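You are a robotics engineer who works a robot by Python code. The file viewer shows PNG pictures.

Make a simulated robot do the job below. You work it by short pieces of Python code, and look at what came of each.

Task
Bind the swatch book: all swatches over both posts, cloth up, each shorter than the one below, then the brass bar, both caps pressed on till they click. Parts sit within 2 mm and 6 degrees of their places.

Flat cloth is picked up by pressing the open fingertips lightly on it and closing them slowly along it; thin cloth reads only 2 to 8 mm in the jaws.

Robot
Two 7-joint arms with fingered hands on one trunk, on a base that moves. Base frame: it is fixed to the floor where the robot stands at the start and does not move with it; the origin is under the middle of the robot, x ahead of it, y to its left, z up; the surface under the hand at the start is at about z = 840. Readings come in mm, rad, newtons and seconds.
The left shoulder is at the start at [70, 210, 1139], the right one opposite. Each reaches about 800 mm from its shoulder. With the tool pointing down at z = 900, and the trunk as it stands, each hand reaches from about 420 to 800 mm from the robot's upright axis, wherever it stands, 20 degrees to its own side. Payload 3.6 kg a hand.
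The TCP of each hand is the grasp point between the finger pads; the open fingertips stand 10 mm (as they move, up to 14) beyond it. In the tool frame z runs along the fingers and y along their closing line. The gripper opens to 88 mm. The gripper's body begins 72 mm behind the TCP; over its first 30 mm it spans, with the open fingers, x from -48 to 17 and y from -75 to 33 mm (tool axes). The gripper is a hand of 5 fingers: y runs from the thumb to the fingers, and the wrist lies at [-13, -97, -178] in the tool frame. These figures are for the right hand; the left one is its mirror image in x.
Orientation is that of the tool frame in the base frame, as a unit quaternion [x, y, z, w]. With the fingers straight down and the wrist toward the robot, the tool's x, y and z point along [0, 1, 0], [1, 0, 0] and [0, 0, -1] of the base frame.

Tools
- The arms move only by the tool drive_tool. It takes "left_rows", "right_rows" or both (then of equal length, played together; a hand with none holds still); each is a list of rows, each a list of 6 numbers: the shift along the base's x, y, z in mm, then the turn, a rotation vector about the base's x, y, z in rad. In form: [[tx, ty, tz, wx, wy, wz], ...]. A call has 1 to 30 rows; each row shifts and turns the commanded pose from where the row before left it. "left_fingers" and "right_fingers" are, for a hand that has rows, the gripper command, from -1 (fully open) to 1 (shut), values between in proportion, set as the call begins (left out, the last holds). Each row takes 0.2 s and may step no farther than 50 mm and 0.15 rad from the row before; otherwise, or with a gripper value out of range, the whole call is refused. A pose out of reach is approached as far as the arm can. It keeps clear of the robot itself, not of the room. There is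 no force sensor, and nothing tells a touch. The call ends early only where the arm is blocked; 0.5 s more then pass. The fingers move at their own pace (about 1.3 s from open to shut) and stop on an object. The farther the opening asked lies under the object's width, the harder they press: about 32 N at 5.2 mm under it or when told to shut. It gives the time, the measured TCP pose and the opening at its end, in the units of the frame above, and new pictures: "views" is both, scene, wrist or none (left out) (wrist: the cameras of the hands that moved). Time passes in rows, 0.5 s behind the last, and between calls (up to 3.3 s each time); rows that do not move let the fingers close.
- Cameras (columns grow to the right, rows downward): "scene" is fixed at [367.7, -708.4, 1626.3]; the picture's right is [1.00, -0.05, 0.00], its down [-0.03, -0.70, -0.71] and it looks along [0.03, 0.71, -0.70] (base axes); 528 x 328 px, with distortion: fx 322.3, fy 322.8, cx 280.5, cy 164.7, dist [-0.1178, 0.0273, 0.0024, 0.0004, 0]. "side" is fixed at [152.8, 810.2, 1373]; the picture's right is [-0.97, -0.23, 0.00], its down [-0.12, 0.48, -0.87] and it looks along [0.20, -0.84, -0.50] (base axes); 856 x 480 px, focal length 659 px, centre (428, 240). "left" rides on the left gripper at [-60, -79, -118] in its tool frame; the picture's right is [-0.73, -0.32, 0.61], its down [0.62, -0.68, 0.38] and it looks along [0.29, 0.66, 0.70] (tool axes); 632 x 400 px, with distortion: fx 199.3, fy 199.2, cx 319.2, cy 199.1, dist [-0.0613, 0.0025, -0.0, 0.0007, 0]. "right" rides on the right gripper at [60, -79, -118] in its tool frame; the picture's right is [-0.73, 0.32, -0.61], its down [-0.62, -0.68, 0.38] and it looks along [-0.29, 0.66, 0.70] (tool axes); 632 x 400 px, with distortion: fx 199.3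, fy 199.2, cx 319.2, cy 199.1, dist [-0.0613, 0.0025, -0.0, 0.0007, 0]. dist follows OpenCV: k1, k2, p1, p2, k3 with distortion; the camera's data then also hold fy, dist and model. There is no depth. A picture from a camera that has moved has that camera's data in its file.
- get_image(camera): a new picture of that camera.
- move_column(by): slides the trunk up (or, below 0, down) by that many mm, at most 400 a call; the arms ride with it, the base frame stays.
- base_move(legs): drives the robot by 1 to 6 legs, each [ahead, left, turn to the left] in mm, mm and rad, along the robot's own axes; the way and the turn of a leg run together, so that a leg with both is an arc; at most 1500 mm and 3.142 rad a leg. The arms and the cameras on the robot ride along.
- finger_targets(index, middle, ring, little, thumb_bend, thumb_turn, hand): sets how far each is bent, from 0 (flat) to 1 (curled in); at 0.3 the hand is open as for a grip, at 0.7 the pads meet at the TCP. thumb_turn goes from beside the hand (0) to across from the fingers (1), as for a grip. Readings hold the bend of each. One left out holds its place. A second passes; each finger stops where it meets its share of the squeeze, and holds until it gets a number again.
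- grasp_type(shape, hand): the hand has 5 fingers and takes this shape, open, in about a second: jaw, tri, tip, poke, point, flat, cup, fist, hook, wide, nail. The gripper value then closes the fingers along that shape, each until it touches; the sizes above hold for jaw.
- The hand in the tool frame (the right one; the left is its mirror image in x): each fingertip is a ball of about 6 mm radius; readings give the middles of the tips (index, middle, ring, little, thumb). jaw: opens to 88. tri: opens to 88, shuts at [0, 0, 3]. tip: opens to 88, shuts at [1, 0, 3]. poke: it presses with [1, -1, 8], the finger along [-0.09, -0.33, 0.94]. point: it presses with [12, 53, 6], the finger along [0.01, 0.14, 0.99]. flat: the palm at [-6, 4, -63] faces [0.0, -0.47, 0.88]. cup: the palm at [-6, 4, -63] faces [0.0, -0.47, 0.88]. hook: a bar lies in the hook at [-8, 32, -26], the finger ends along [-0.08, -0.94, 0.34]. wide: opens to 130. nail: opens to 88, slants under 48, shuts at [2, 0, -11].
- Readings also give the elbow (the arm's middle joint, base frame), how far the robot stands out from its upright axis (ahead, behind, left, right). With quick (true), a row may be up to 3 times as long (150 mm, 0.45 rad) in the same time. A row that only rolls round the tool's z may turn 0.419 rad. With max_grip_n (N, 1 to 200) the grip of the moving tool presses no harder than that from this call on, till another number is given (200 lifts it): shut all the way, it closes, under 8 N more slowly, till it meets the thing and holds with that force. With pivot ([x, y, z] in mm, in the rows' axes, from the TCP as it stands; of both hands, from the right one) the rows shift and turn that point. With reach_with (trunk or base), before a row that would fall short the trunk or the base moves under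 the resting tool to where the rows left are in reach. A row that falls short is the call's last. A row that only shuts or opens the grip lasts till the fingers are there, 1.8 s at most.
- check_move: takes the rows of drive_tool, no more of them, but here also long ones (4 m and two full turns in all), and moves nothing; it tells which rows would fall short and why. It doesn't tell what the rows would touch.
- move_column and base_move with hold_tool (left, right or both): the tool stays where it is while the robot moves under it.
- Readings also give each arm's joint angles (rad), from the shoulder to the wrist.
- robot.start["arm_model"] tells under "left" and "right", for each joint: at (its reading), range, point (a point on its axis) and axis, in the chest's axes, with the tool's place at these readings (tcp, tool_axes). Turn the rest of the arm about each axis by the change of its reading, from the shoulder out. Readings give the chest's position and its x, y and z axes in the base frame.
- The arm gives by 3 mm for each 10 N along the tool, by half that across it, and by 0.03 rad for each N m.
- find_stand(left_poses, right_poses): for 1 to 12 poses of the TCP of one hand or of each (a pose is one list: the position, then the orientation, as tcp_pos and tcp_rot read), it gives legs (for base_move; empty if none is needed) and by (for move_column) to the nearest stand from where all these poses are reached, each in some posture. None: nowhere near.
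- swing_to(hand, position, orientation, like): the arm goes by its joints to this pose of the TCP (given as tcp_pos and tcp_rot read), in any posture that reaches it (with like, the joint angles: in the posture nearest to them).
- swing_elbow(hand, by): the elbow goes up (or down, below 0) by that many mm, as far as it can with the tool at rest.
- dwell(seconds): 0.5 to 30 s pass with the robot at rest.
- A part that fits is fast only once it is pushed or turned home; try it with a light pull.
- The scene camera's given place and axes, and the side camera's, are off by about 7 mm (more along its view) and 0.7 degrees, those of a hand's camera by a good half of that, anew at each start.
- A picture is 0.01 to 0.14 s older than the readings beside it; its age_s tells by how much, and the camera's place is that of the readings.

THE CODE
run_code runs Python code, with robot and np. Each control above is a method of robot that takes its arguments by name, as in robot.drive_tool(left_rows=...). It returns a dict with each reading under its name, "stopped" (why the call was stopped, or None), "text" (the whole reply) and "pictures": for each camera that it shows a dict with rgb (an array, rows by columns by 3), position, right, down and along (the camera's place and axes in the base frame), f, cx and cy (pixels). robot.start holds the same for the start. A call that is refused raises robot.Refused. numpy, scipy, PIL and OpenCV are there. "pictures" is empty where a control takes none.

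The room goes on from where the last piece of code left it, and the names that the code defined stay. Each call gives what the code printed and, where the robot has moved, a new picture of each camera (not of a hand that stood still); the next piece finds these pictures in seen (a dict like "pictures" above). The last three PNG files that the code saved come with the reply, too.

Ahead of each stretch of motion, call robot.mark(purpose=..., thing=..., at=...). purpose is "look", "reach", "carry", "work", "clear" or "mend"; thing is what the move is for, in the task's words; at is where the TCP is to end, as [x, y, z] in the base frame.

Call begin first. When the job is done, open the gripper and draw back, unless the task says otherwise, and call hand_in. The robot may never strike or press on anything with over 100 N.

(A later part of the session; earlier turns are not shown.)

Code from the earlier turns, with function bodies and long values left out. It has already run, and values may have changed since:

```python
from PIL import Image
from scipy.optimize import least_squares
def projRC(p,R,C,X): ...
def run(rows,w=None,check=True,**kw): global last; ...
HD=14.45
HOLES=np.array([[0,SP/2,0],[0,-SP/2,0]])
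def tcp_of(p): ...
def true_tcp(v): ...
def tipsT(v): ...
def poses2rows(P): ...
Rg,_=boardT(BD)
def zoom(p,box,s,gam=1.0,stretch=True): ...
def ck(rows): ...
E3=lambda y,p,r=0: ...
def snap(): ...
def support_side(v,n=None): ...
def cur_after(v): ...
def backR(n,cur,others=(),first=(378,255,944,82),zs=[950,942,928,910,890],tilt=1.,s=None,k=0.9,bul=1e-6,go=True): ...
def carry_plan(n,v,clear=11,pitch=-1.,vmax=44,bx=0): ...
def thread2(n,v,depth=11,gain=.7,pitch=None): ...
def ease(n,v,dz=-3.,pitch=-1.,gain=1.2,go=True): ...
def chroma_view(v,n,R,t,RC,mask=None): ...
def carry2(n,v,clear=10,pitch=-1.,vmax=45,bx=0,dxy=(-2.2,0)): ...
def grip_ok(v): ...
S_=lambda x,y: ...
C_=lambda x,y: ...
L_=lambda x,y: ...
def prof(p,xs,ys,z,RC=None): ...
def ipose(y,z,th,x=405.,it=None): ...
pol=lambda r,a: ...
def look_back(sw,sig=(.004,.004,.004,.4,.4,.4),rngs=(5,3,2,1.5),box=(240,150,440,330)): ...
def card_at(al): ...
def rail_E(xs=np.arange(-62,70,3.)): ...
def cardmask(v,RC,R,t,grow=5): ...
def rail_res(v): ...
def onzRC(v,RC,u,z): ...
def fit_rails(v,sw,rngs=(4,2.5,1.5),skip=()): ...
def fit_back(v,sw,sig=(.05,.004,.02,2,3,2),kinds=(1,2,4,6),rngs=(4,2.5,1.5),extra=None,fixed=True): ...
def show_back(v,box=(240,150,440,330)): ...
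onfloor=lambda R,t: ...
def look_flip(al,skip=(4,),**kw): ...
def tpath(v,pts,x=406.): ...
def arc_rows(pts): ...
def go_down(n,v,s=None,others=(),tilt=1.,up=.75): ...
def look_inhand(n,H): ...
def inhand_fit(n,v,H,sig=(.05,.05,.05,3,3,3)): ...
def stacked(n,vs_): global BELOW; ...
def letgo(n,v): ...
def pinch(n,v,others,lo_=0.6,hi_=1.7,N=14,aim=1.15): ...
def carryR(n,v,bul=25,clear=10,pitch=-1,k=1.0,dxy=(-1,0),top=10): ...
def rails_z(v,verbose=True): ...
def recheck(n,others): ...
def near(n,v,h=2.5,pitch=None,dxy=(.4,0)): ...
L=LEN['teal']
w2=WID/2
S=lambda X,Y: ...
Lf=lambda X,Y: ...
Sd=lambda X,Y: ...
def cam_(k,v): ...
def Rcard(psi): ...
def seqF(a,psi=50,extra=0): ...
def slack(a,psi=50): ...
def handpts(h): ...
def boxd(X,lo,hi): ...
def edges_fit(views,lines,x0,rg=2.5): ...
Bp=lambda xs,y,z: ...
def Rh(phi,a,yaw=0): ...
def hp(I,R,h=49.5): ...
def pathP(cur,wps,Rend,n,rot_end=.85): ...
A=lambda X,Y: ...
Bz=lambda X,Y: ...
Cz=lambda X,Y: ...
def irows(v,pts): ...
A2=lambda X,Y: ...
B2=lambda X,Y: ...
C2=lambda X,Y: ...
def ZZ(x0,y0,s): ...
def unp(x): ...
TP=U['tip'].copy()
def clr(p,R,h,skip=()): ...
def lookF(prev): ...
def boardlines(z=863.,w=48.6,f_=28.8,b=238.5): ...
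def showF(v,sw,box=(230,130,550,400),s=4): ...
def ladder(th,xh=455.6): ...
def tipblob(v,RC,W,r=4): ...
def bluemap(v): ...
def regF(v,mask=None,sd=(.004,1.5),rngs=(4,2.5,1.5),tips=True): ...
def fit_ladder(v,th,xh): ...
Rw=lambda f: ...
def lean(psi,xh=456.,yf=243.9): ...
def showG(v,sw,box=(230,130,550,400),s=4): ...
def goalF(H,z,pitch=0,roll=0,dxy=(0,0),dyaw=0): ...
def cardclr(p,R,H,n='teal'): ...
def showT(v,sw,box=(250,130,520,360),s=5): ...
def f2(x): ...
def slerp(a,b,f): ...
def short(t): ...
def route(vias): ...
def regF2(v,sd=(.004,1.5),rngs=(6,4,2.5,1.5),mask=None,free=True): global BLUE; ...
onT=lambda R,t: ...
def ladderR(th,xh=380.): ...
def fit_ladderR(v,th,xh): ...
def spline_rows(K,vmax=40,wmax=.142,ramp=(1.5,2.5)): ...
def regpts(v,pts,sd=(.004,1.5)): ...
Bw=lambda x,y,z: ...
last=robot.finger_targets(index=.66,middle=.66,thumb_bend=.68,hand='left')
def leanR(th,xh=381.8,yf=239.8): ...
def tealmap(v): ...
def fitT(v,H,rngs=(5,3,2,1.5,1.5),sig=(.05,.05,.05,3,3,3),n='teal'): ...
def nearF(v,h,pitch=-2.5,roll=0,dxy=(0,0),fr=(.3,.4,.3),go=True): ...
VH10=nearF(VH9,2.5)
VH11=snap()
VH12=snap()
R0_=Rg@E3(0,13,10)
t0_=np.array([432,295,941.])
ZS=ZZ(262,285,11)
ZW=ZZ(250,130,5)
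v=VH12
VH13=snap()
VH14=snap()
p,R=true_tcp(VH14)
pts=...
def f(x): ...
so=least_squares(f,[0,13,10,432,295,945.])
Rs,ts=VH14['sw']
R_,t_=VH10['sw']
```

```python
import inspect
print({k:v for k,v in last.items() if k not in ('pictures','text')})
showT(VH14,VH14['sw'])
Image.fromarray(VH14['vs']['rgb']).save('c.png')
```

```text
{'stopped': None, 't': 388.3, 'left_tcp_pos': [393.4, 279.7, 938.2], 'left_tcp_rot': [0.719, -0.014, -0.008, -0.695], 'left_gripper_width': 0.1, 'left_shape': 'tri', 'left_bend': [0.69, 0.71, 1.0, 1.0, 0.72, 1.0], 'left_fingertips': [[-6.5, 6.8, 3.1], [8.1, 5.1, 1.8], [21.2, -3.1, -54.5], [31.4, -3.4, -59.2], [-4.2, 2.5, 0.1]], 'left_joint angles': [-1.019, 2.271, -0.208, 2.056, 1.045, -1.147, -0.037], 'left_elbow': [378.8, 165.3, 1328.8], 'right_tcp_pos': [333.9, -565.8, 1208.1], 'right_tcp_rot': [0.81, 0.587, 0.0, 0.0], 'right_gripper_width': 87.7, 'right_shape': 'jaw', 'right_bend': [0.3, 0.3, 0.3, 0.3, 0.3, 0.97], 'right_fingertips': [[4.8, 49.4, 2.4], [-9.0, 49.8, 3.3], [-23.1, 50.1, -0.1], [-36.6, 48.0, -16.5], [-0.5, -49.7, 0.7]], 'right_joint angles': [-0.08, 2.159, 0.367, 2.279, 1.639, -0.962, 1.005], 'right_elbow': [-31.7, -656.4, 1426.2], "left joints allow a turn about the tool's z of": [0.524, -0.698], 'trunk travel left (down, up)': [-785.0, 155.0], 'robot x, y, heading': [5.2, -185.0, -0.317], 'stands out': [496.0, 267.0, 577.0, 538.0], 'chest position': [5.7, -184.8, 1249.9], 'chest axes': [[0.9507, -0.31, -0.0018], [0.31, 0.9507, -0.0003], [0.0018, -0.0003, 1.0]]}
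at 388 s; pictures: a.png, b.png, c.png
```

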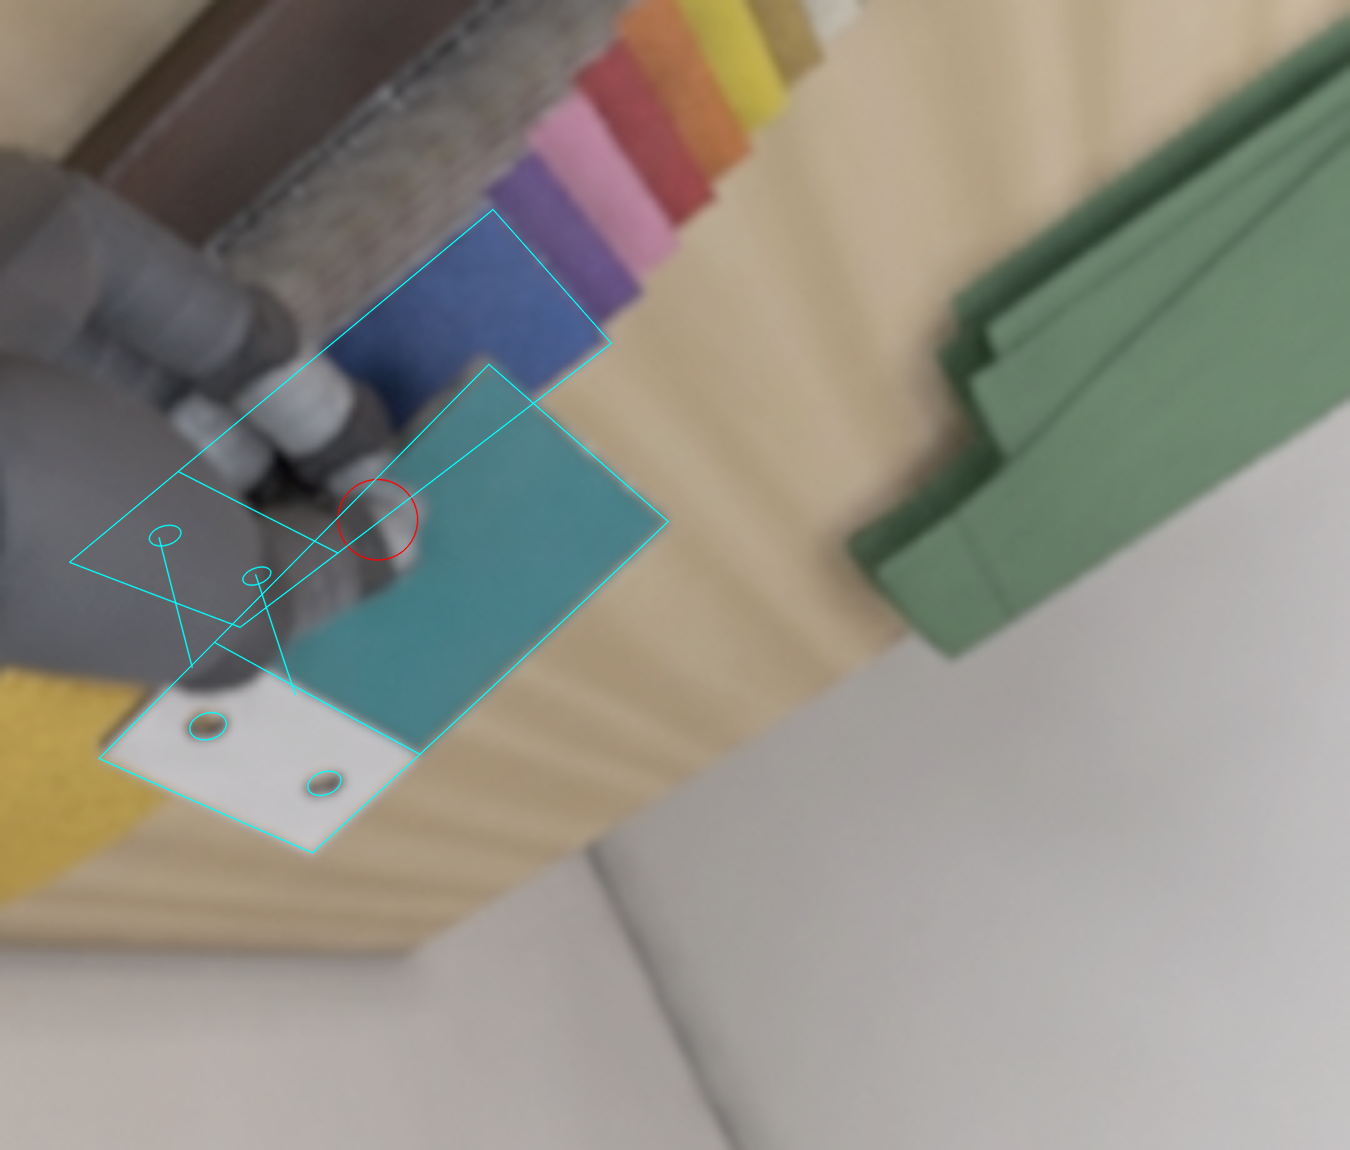

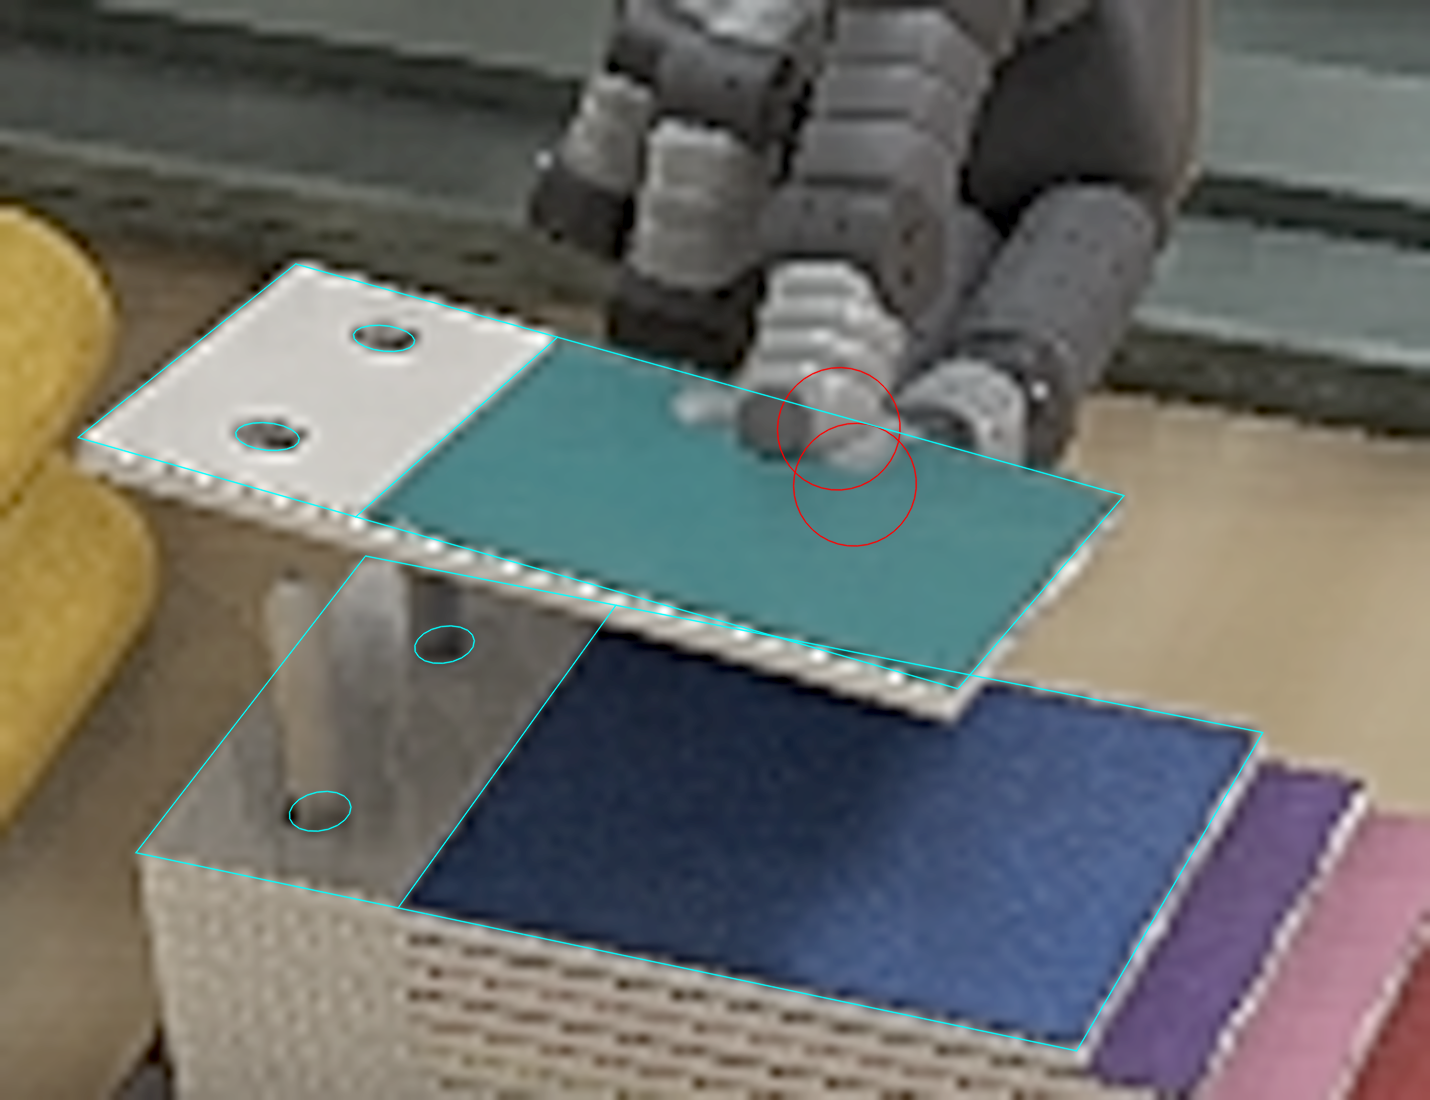

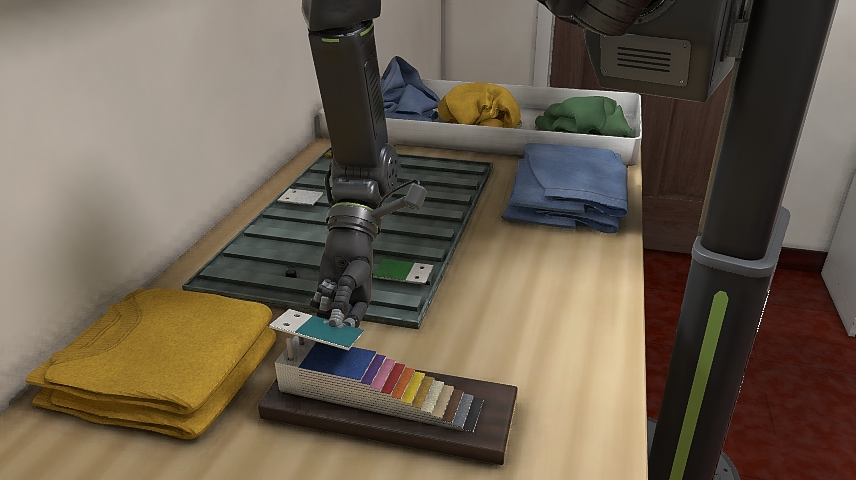

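```python
v=VH14
for h,pi,ro in [(4,0,0),(4,0,3),(0,0,0),(-9,0,0),(-14,0,0)]:
    g=goalF(v['H'],TP[2]+3.5+h,pitch=pi,roll=ro)
    cur=true_tcp(v); P=spline_rows([cur,g],vmax=8,wmax=.06)
    print(h,pi,ro,g[0].round(1),g[1][:,2].round(2),g[1][:,1].round(2),len(P),short(ck(poses2rows(P))))
    try: print('   ',clr(*g,0))
    except Exception as e: print(e)
```

```text
4 0 0 [391.4 277.9 944. ] [-0.    0.96 -0.29] [-0.18 -0.29 -0.94] 8 OK
    [('index-stack', 29.2), ('curl-stack', 31.4), ('thumb-stack', 31.5), ('curl-post', 33.2)]
4 0 3 [391.4 277.7 943. ] [-0.    0.97 -0.24] [-0.17 -0.24 -0.95] 7 OK
    [('index-stack', 27.5), ('curl-stack', 29.2), ('thumb-stack', 30.7), ('curl-post', 32.8)]
0 0 0 [391.4 277.9 940. ] [-0.    0.96 -0.29] [-0.18 -0.29 -0.94] 8 OK
    [('index-stack', 25.3), ('thumb-stack', 27.5), ('curl-stack', 28.5), ('curl-post', 32.9)]
-9 0 0 [391.4 277.9 931. ] [-0.    0.96 -0.29] [-0.18 -0.29 -0.94] 8 OK
    [('index-stack', 16.4), ('thumb-stack', 18.5), ('curl-stack', 22.0), ('thumb-post', 31.9)]
-14 0 0 [391.4 277.9 926. ] [-0.    0.96 -0.29] [-0.18 -0.29 -0.94] 8 OK
    [('index-stack', 11.5), ('thumb-stack', 13.5), ('curl-stack', 19.0), ('thumb-post', 31.2)]
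at 388 s; pictures: scene, side
```

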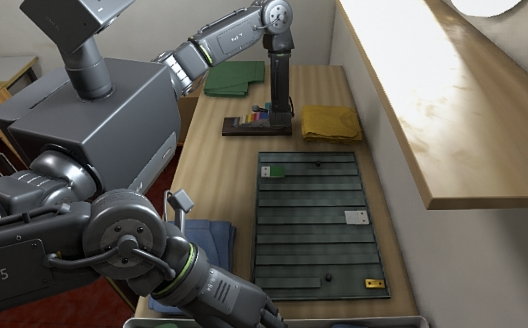

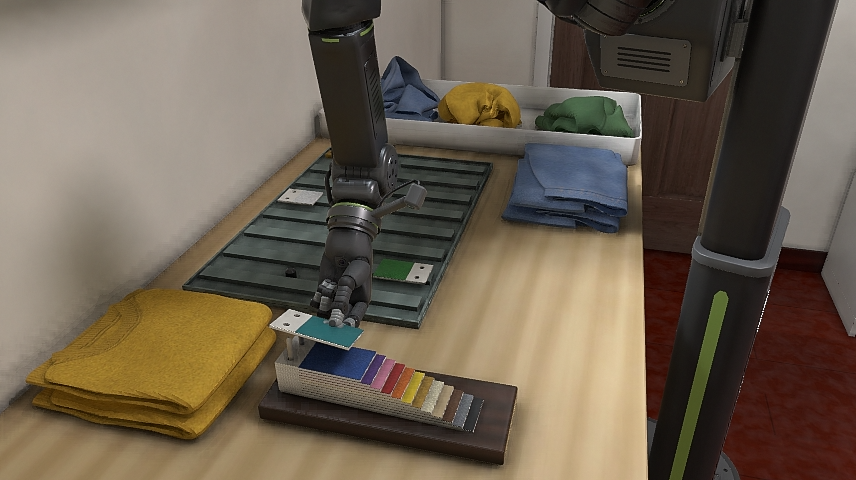

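```python
v=VH14
g=goalF(v['H'],TP[2]+3.5+4,pitch=0,roll=0); cur=true_tcp(v); P=spline_rows([cur,g],vmax=8,wmax=.06)
print([cardclr(p,R,v['H'])[2] for p,R in P])
robot.mark(purpose='mend',thing='teal swatch',at=[float(x) for x in g[0]])
run(poses2rows(P)); print(last['left_fingertips'],last['left_bend'])
u=snap(); u['d']=np.r_[v['d'][:3],(v['d'][3:]+np.array(last['left_tcp_pos'])+[0,0,1.]-tcp_of(u)[0])/2]
fitT(u,v['H'],rngs=(5,3,2,1.5,1.5)); showT(u,u['sw']); VH15=u
```

```text
[5.2, 5.0, 4.8, 4.6, 4.5, 4.4, 4.0, 3.8]
t 390.2 None [392.7 280.3 942.8] yaw -99.54 tilt [72.68  1.07] w 0.1 q [-0.75  2.25 -0.39  2.05  1.27 -0.89 -0.44] el [ 352.  186. 1366.] chest 1249.3
[[-7.1, 7.7, 4.0], [8.0, 5.0, 3.9], [21.2, -3.1, -54.5], [31.4, -3.4, -59.2], [-2.4, 2.3, 1.4]] [0.68, 0.71, 1.0, 1.0, 0.7, 1.0]
off posts [-0.85  0.12] underside over tips 3.5 yaw -0.40 head up 0.00 roll 0.92 sd [0.32 0.22 0.25 0.19 0.31 0.29]
  d [ 0.2   0.03 -0.49] [-0.77 -3.21  0.72] tcp [390.5 277.7 943.7] in card [-41.4 -19.4   3.2] [90, 31, 101, 64] 3 blue [ 0.25 -0.14 -0.16]
at 390 s; pictures: scene, left, side, a.png, b.png
```

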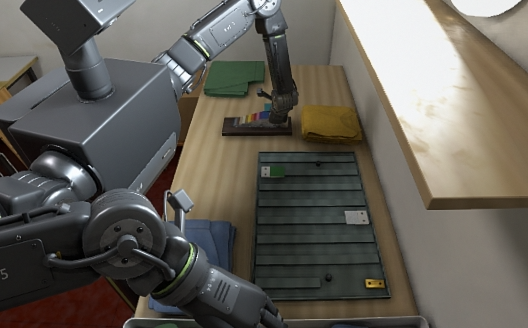

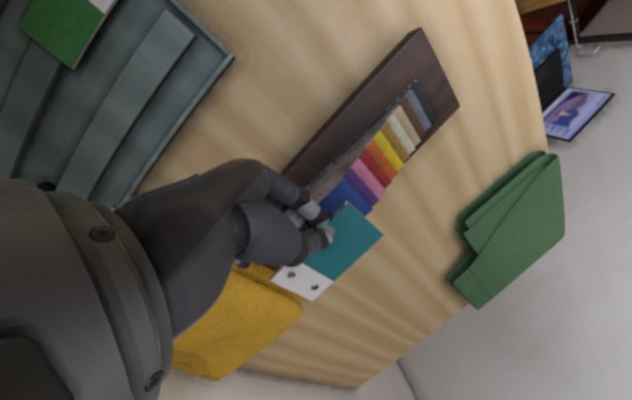

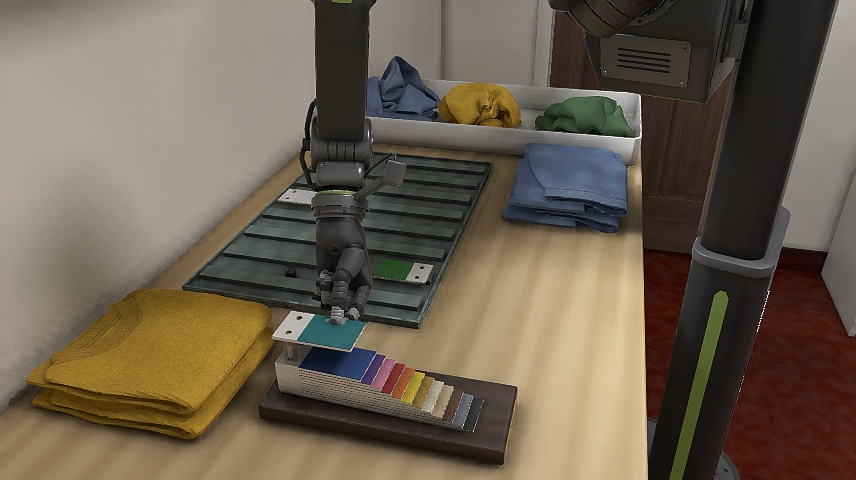

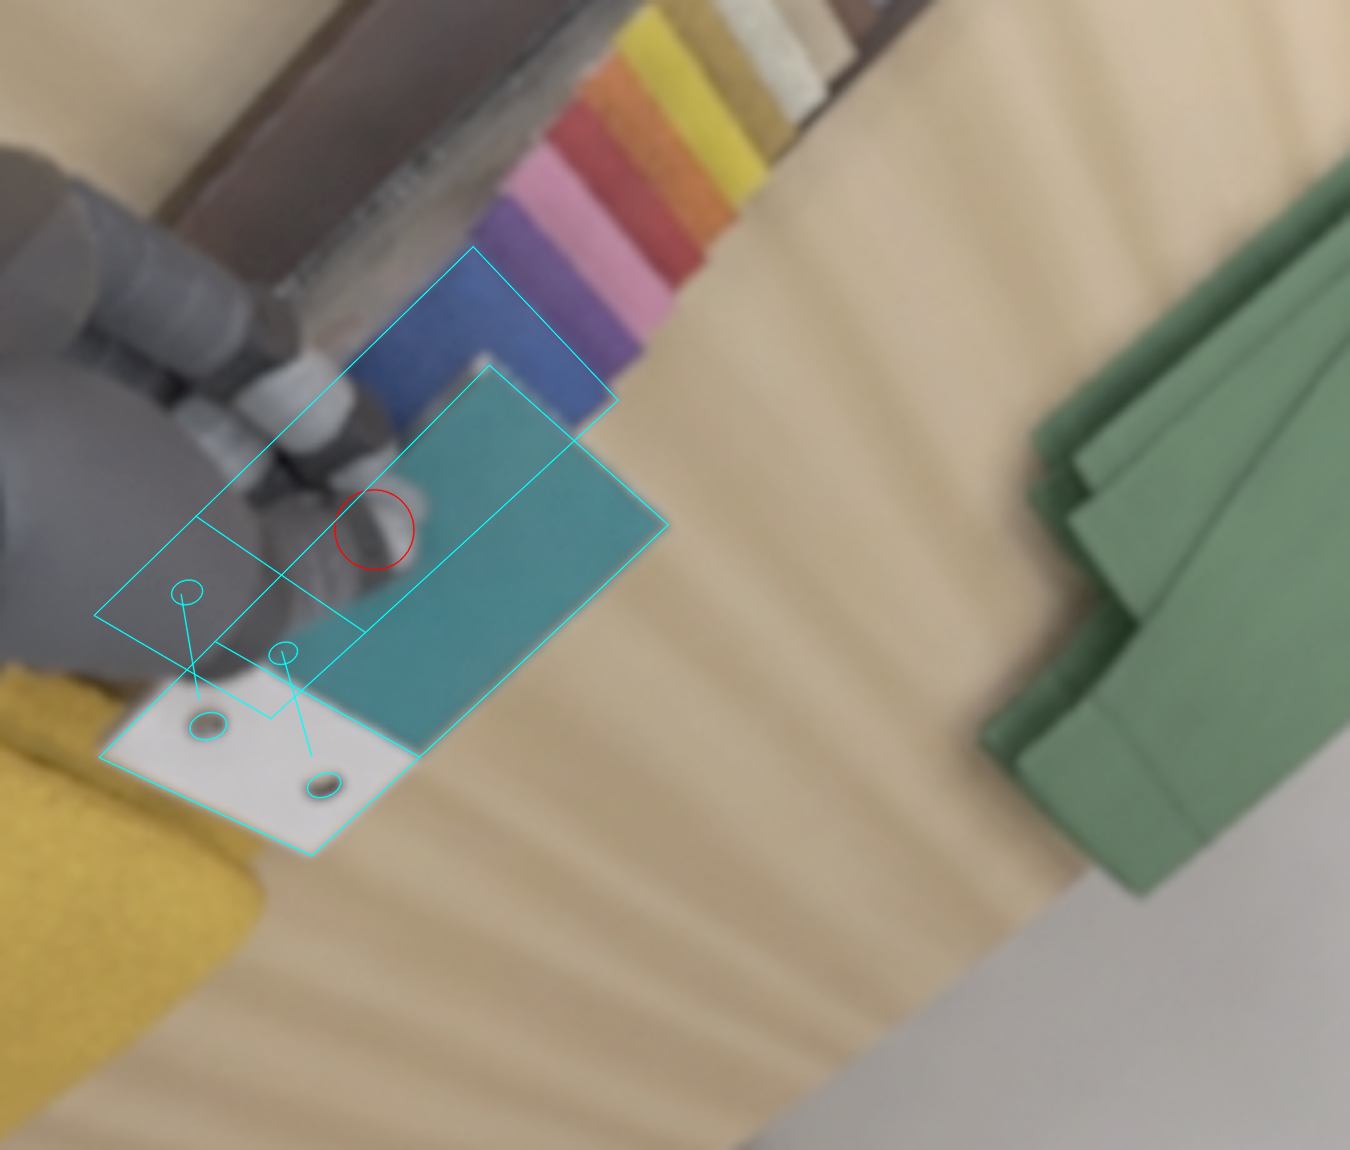

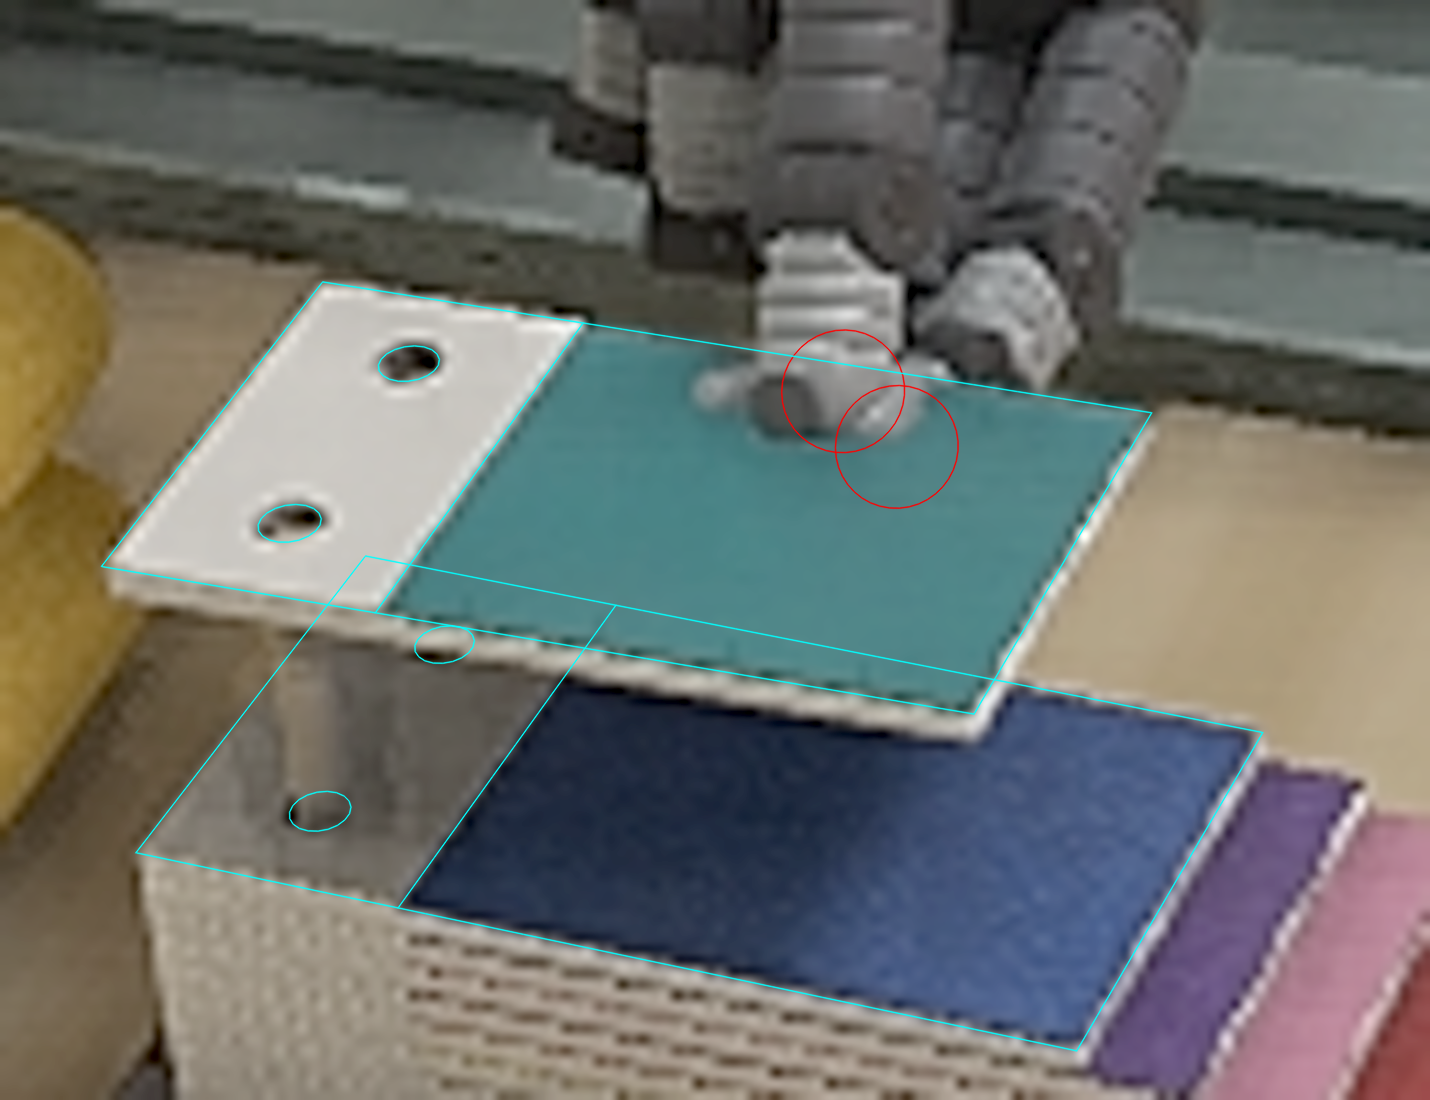

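```python
v=VH15
robot.mark(purpose='carry',thing='teal swatch',at=[391.2,277.7,930.])
run([[0.3,0,-1.2,0,0,0],[0.2,0,-1.1,0,0,0]])
def again(v,rngs=(4,2.5,1.5,1.5),show=True):
    u=snap(); u['d']=np.r_[v['d'][:3],v['d'][3:]+tcp_of(v)[0]-np.array(v['r']['left_tcp_pos'])+np.array(last['left_tcp_pos'])-tcp_of(u)[0]]
    fitT(u,v['H'],rngs=rngs); print(last['left_fingertips'],last['left_bend'])
    if show: showT(u,u['sw'])
    return u
VH16=again(v)
```

```text
t 391.1 None [392.  279.5 939.6] yaw -99.54 tilt [72.68  1.07] w 0.1 q [-0.77  2.24 -0.38  2.04  1.27 -0.89 -0.44] el [ 351.  182. 1363.] chest 1249.3
off posts [0.49 0.32] underside over tips 1.1 yaw -0.53 head up -0.01 roll 0.85 sd [0.32 0.22 0.24 0.18 0.31 0.29]
  d [ 0.3   0.07 -0.58] [-0.46 -3.38  3.05] tcp [391.8 277.7 941.6] in card [-41.4 -19.7   3.4] [90, 33, 102, 62] 3 blue [ 0.33 -0.18 -0.21]
[[-7.1, 7.7, 4.0], [8.0, 5.0, 3.9], [21.2, -3.1, -54.5], [31.4, -3.4, -59.2], [-2.4, 2.3, 1.4]] [0.68, 0.71, 1.0, 1.0, 0.7, 1.0]
at 391 s; pictures: scene, side, a.png, b.png
```

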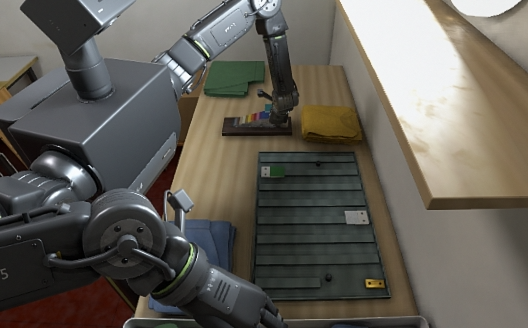

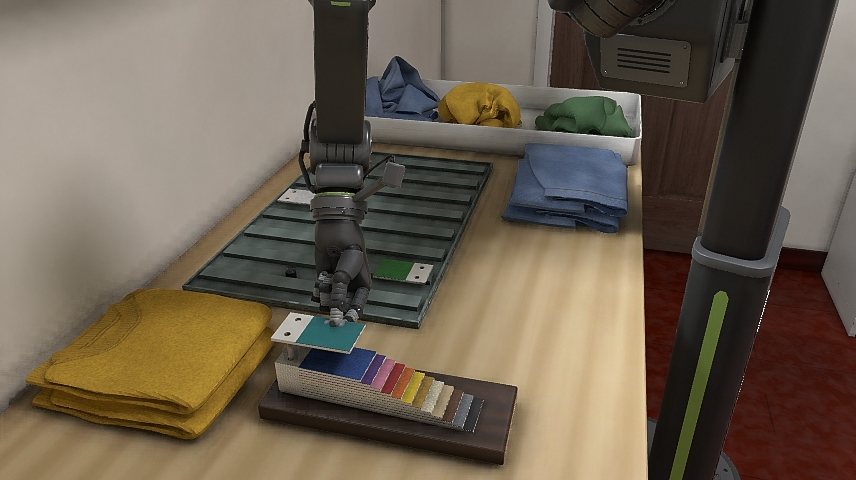

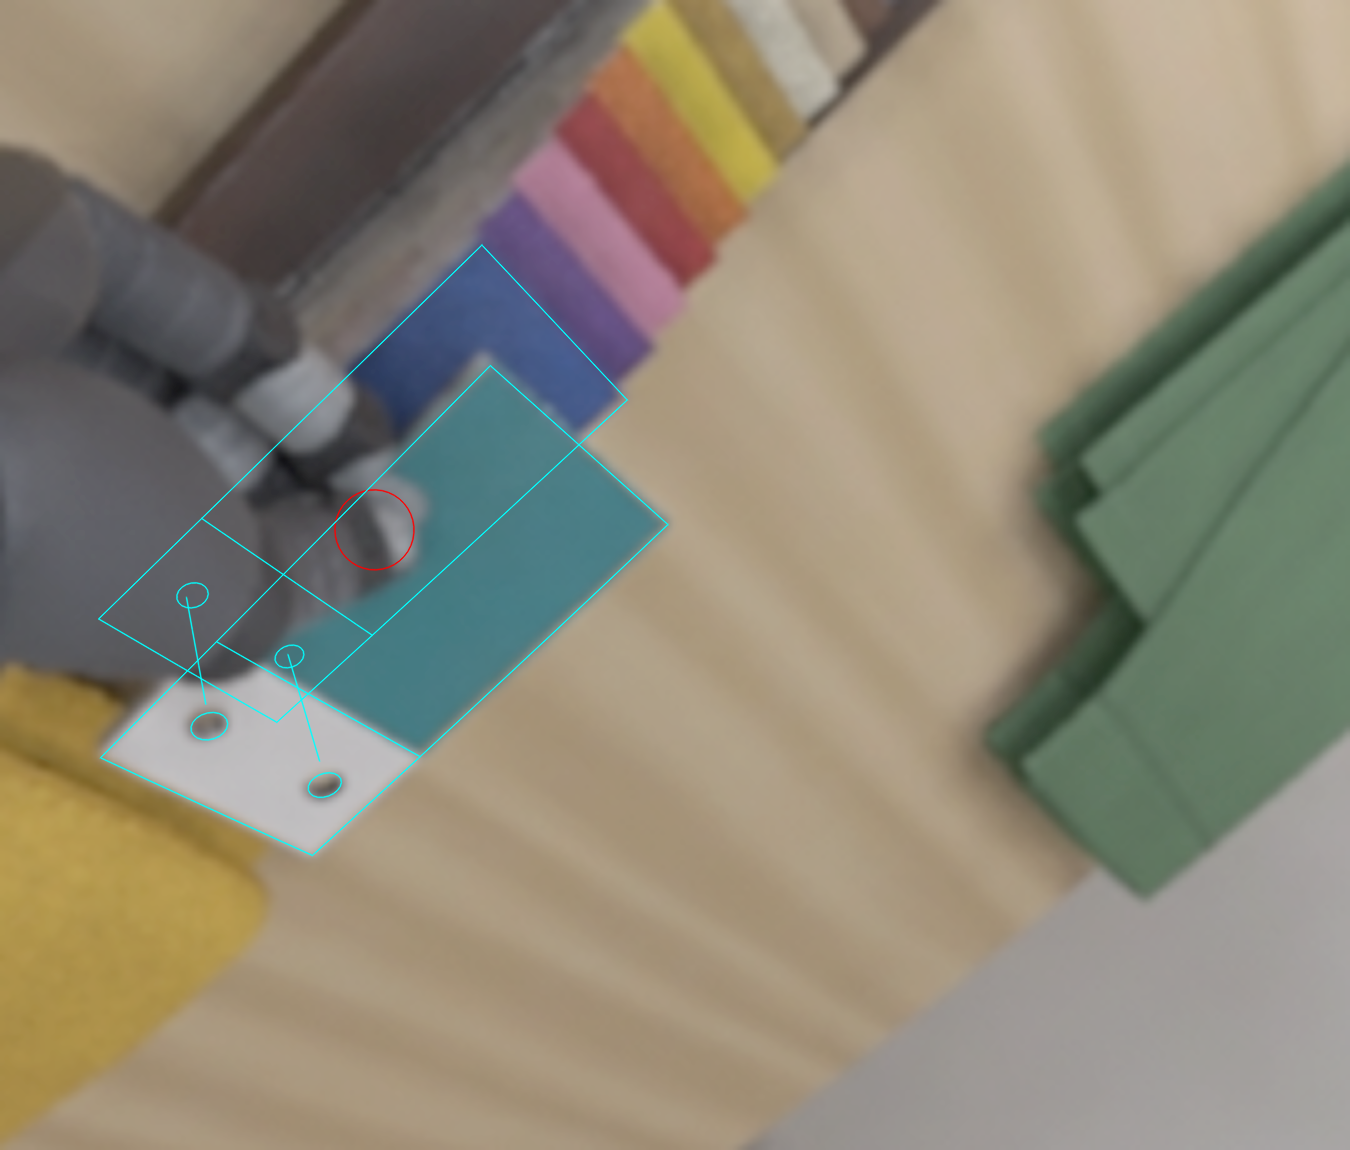

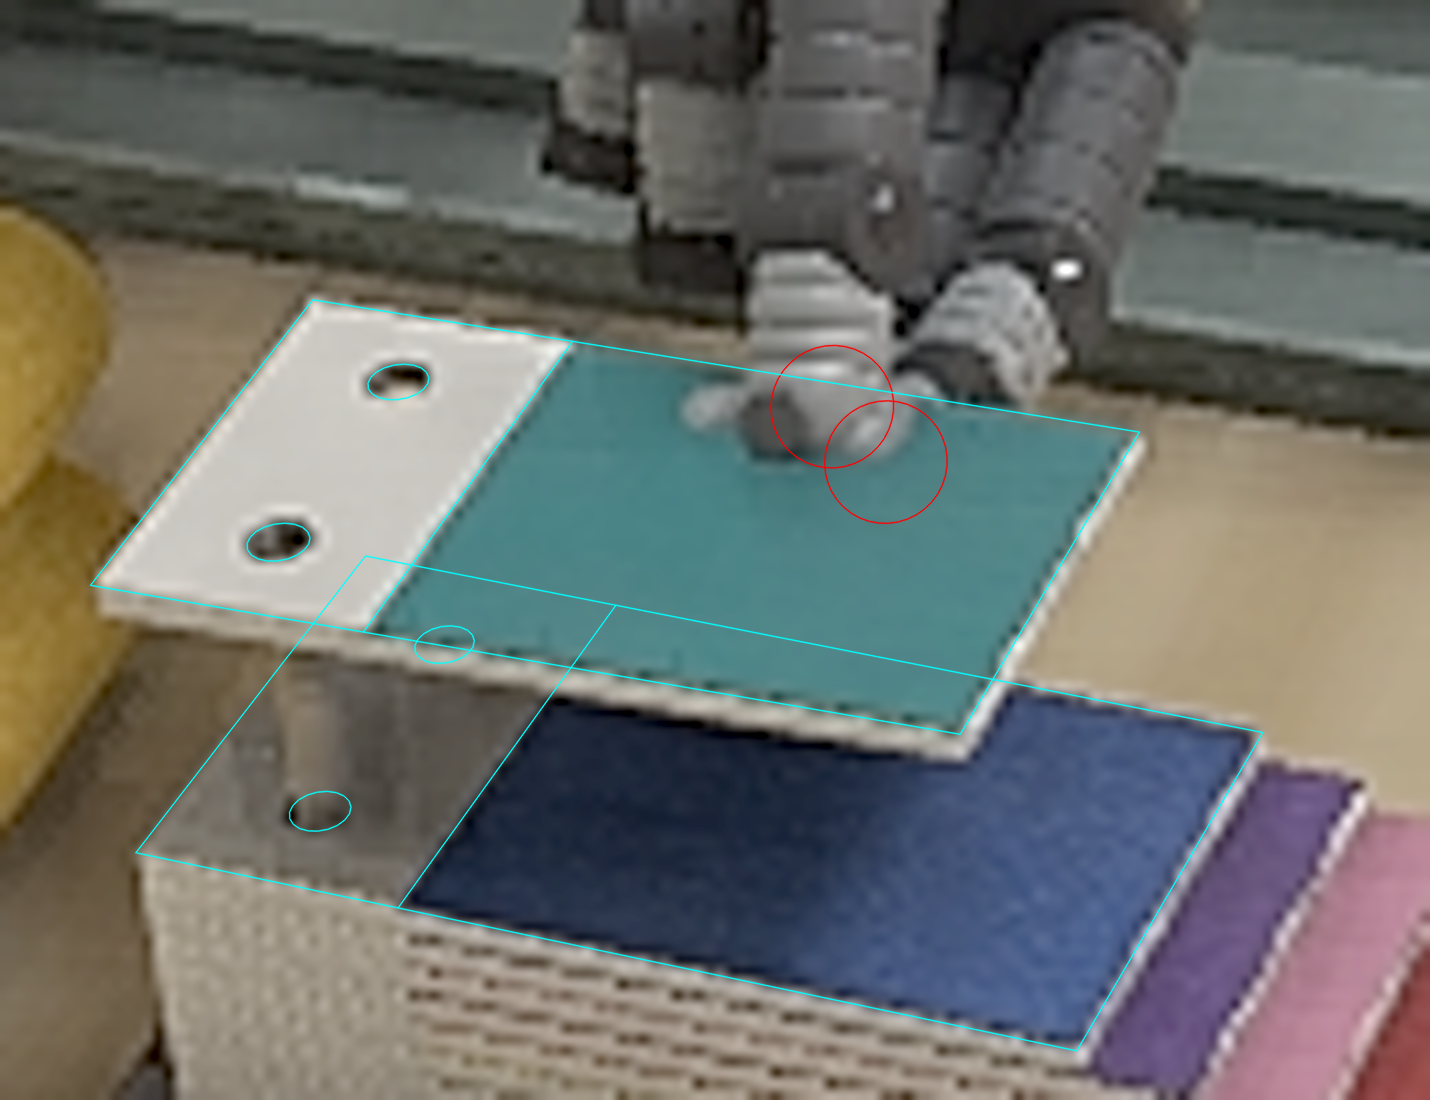

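```python
v=VH16
run([[-0.55,-.2,-.4,0,0,0],[-0.1,0,-.9,0,0,0],[0,0,-.9,0,0,0]])
VH17=again(v)
```

```text
t 391.9 None [391.6 280.6 939.6] yaw -99.41 tilt [72.84  1.02] w 0.1 q [-0.77  2.24 -0.38  2.04  1.26 -0.89 -0.44] el [ 350.  186. 1360.] chest 1249.3
off posts [-0.23  0.35] underside over tips 0.0 yaw -0.43 head up -0.02 roll 1.16 sd [0.32 0.22 0.24 0.18 0.31 0.29]
  d [ 0.28  0.1  -0.63] [-0.46 -3.83  2.49] tcp [391.2 278.  940.3] in card [-41.3 -19.3   3.4] [89, 32, 102, 61] 3 blue [ 0.24 -0.16 -0.19]
[[-7.1, 7.7, 4.0], [8.0, 5.0, 3.9], [21.2, -3.1, -54.5], [31.4, -3.4, -59.2], [-3.0, 2.3, -0.2]] [0.68, 0.71, 1.0, 1.0, 0.71, 1.0]
at 392 s; pictures: scene, side, a.png, b.png
```

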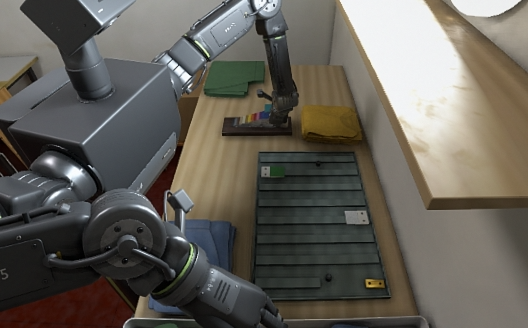

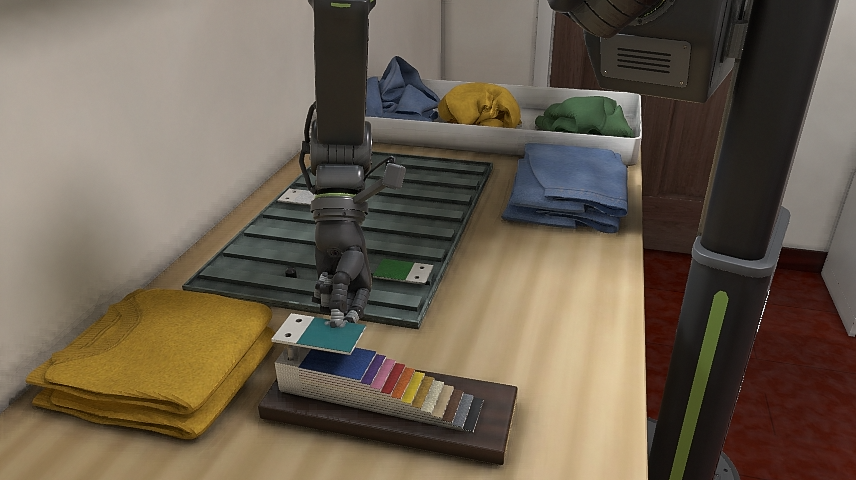

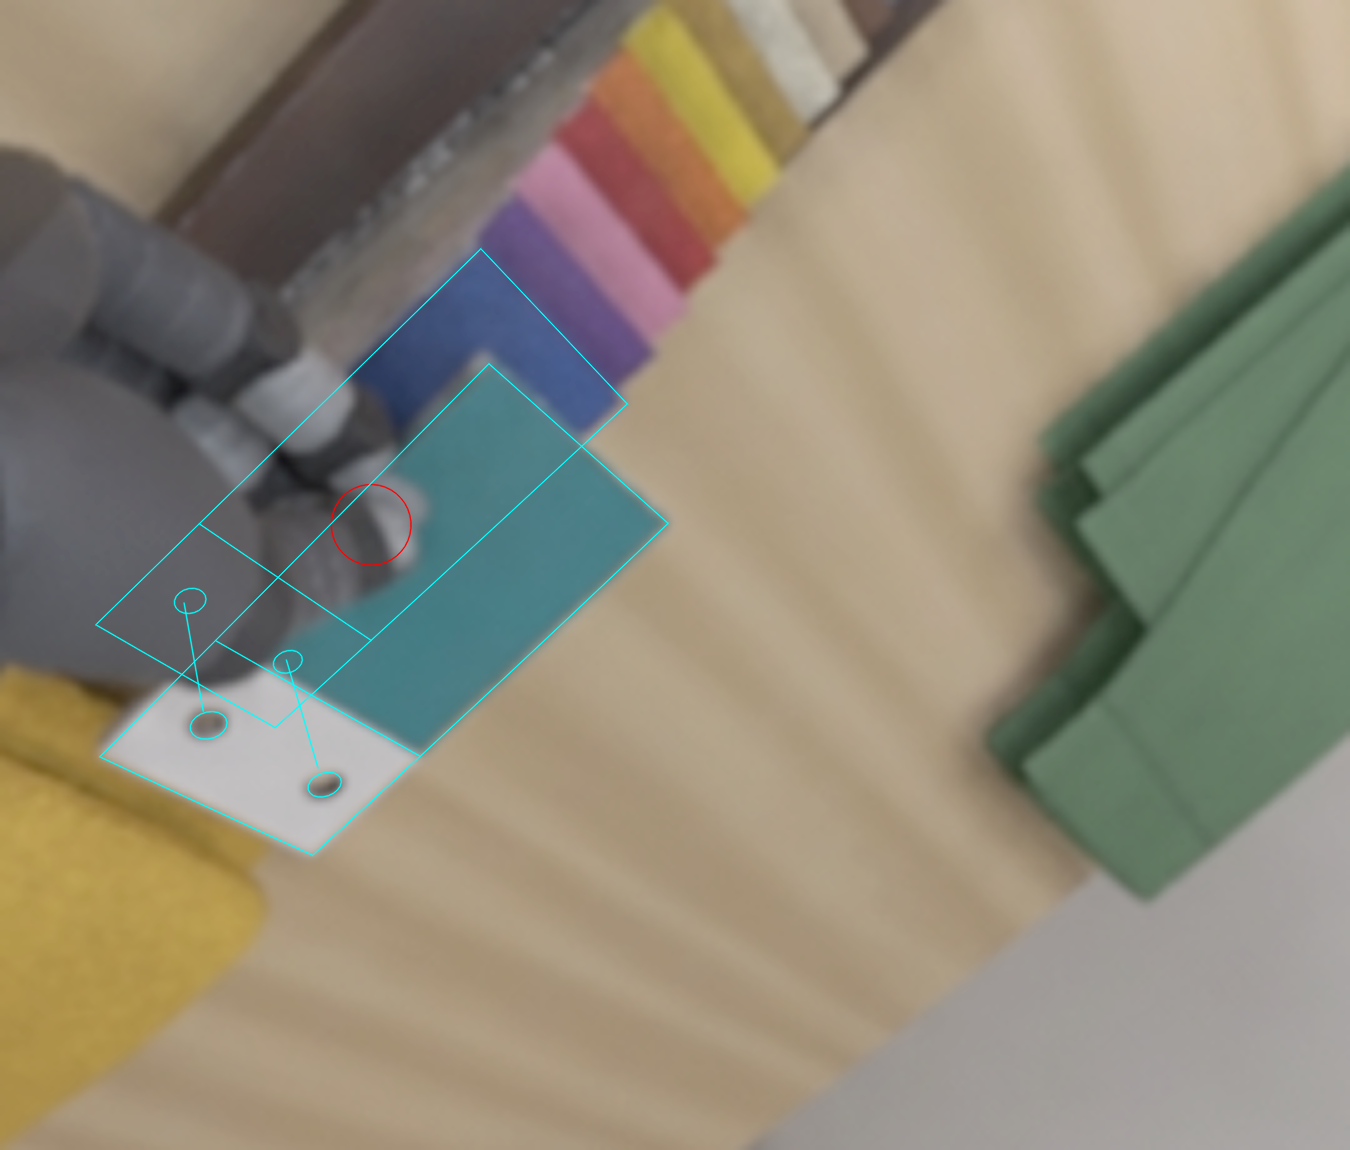

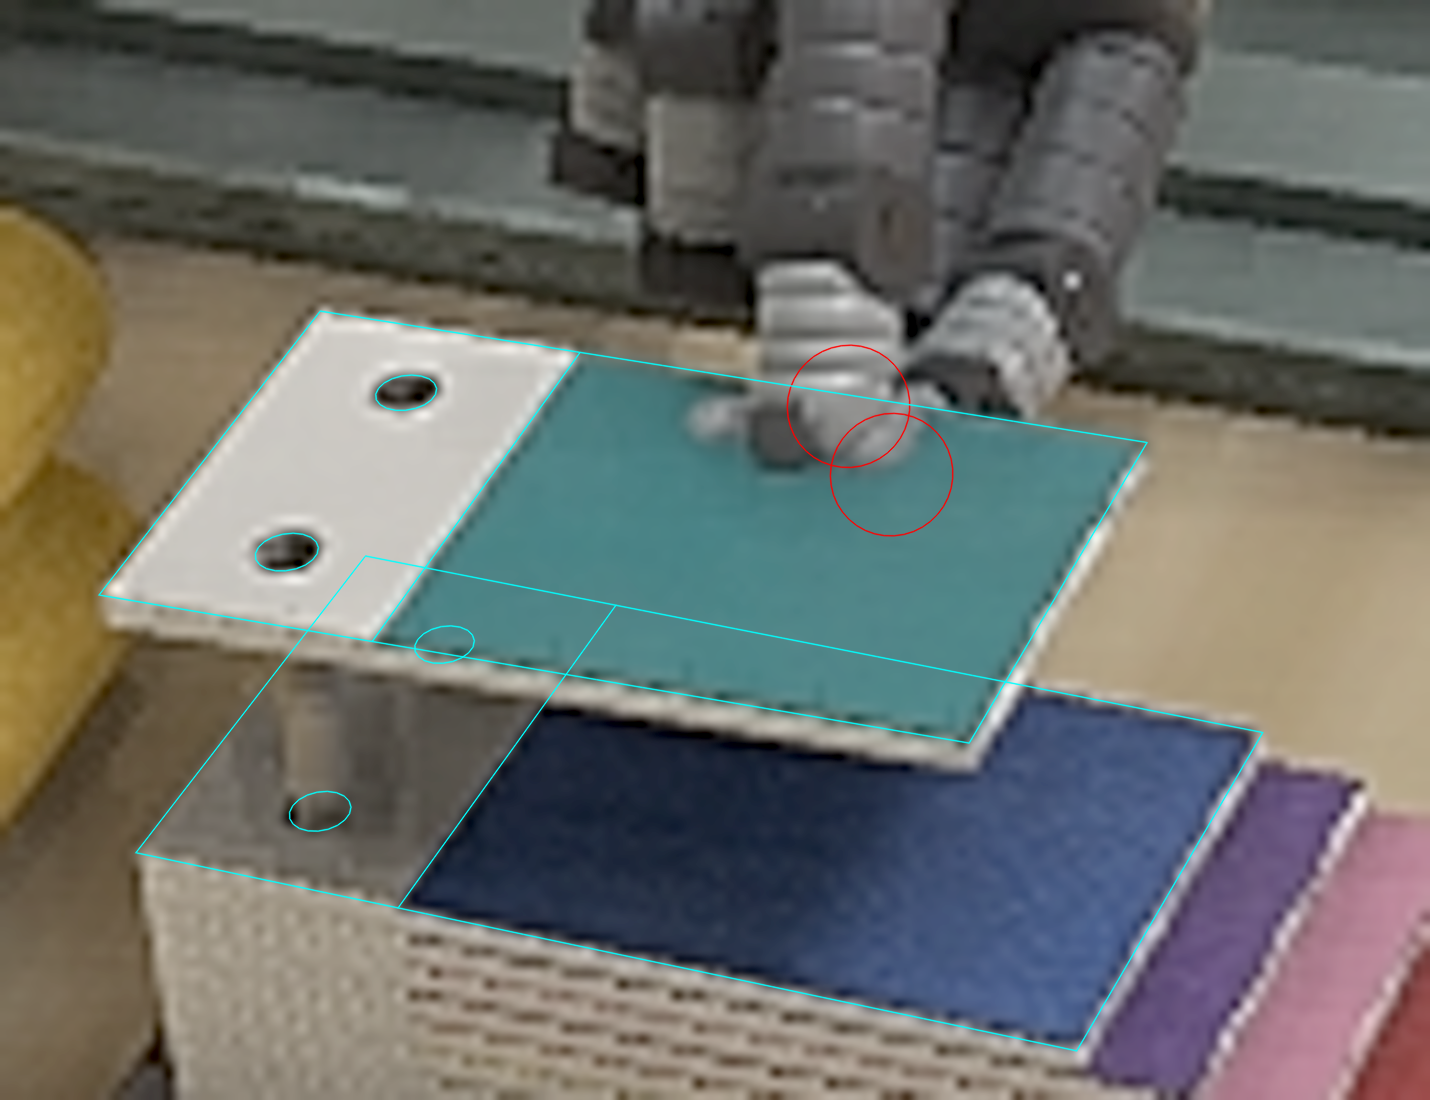

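```python
v=VH17
run([[0,-.15,-.7,0,0,0],[0,0,-.7,0,0,0],[0,0,-.6,0,0,0]])
VH18=again(v)
```

```text
t 392.7 None [392.5 279.8 936.4] yaw -99.41 tilt [72.84  1.02] w 0.1 q [-0.78  2.24 -0.37  2.04  1.26 -0.89 -0.43] el [ 351.  182. 1361.] chest 1249.3
off posts [ 0.08 -0.65] underside over tips -2.8 yaw -0.79 head up 0.08 roll 0.89 sd [0.34 0.24 0.26 0.2  0.32 0.29]
  d [ 0.27  0.13 -0.68] [-1.05 -2.83  2.45] tcp [391.5 277.1 937.6] in card [-41.3 -19.5   3.4] [89, 32, 101, 60] 1 blue [ 0.33 -0.1  -0.18]
[[-7.1, 7.7, 4.0], [8.0, 5.0, 3.9], [21.2, -3.1, -54.5], [31.4, -3.4, -59.2], [-3.0, 2.3, -0.2]] [0.68, 0.7, 1.0, 1.0, 0.71, 1.0]
at 393 s; pictures: scene, side, a.png, b.png
```

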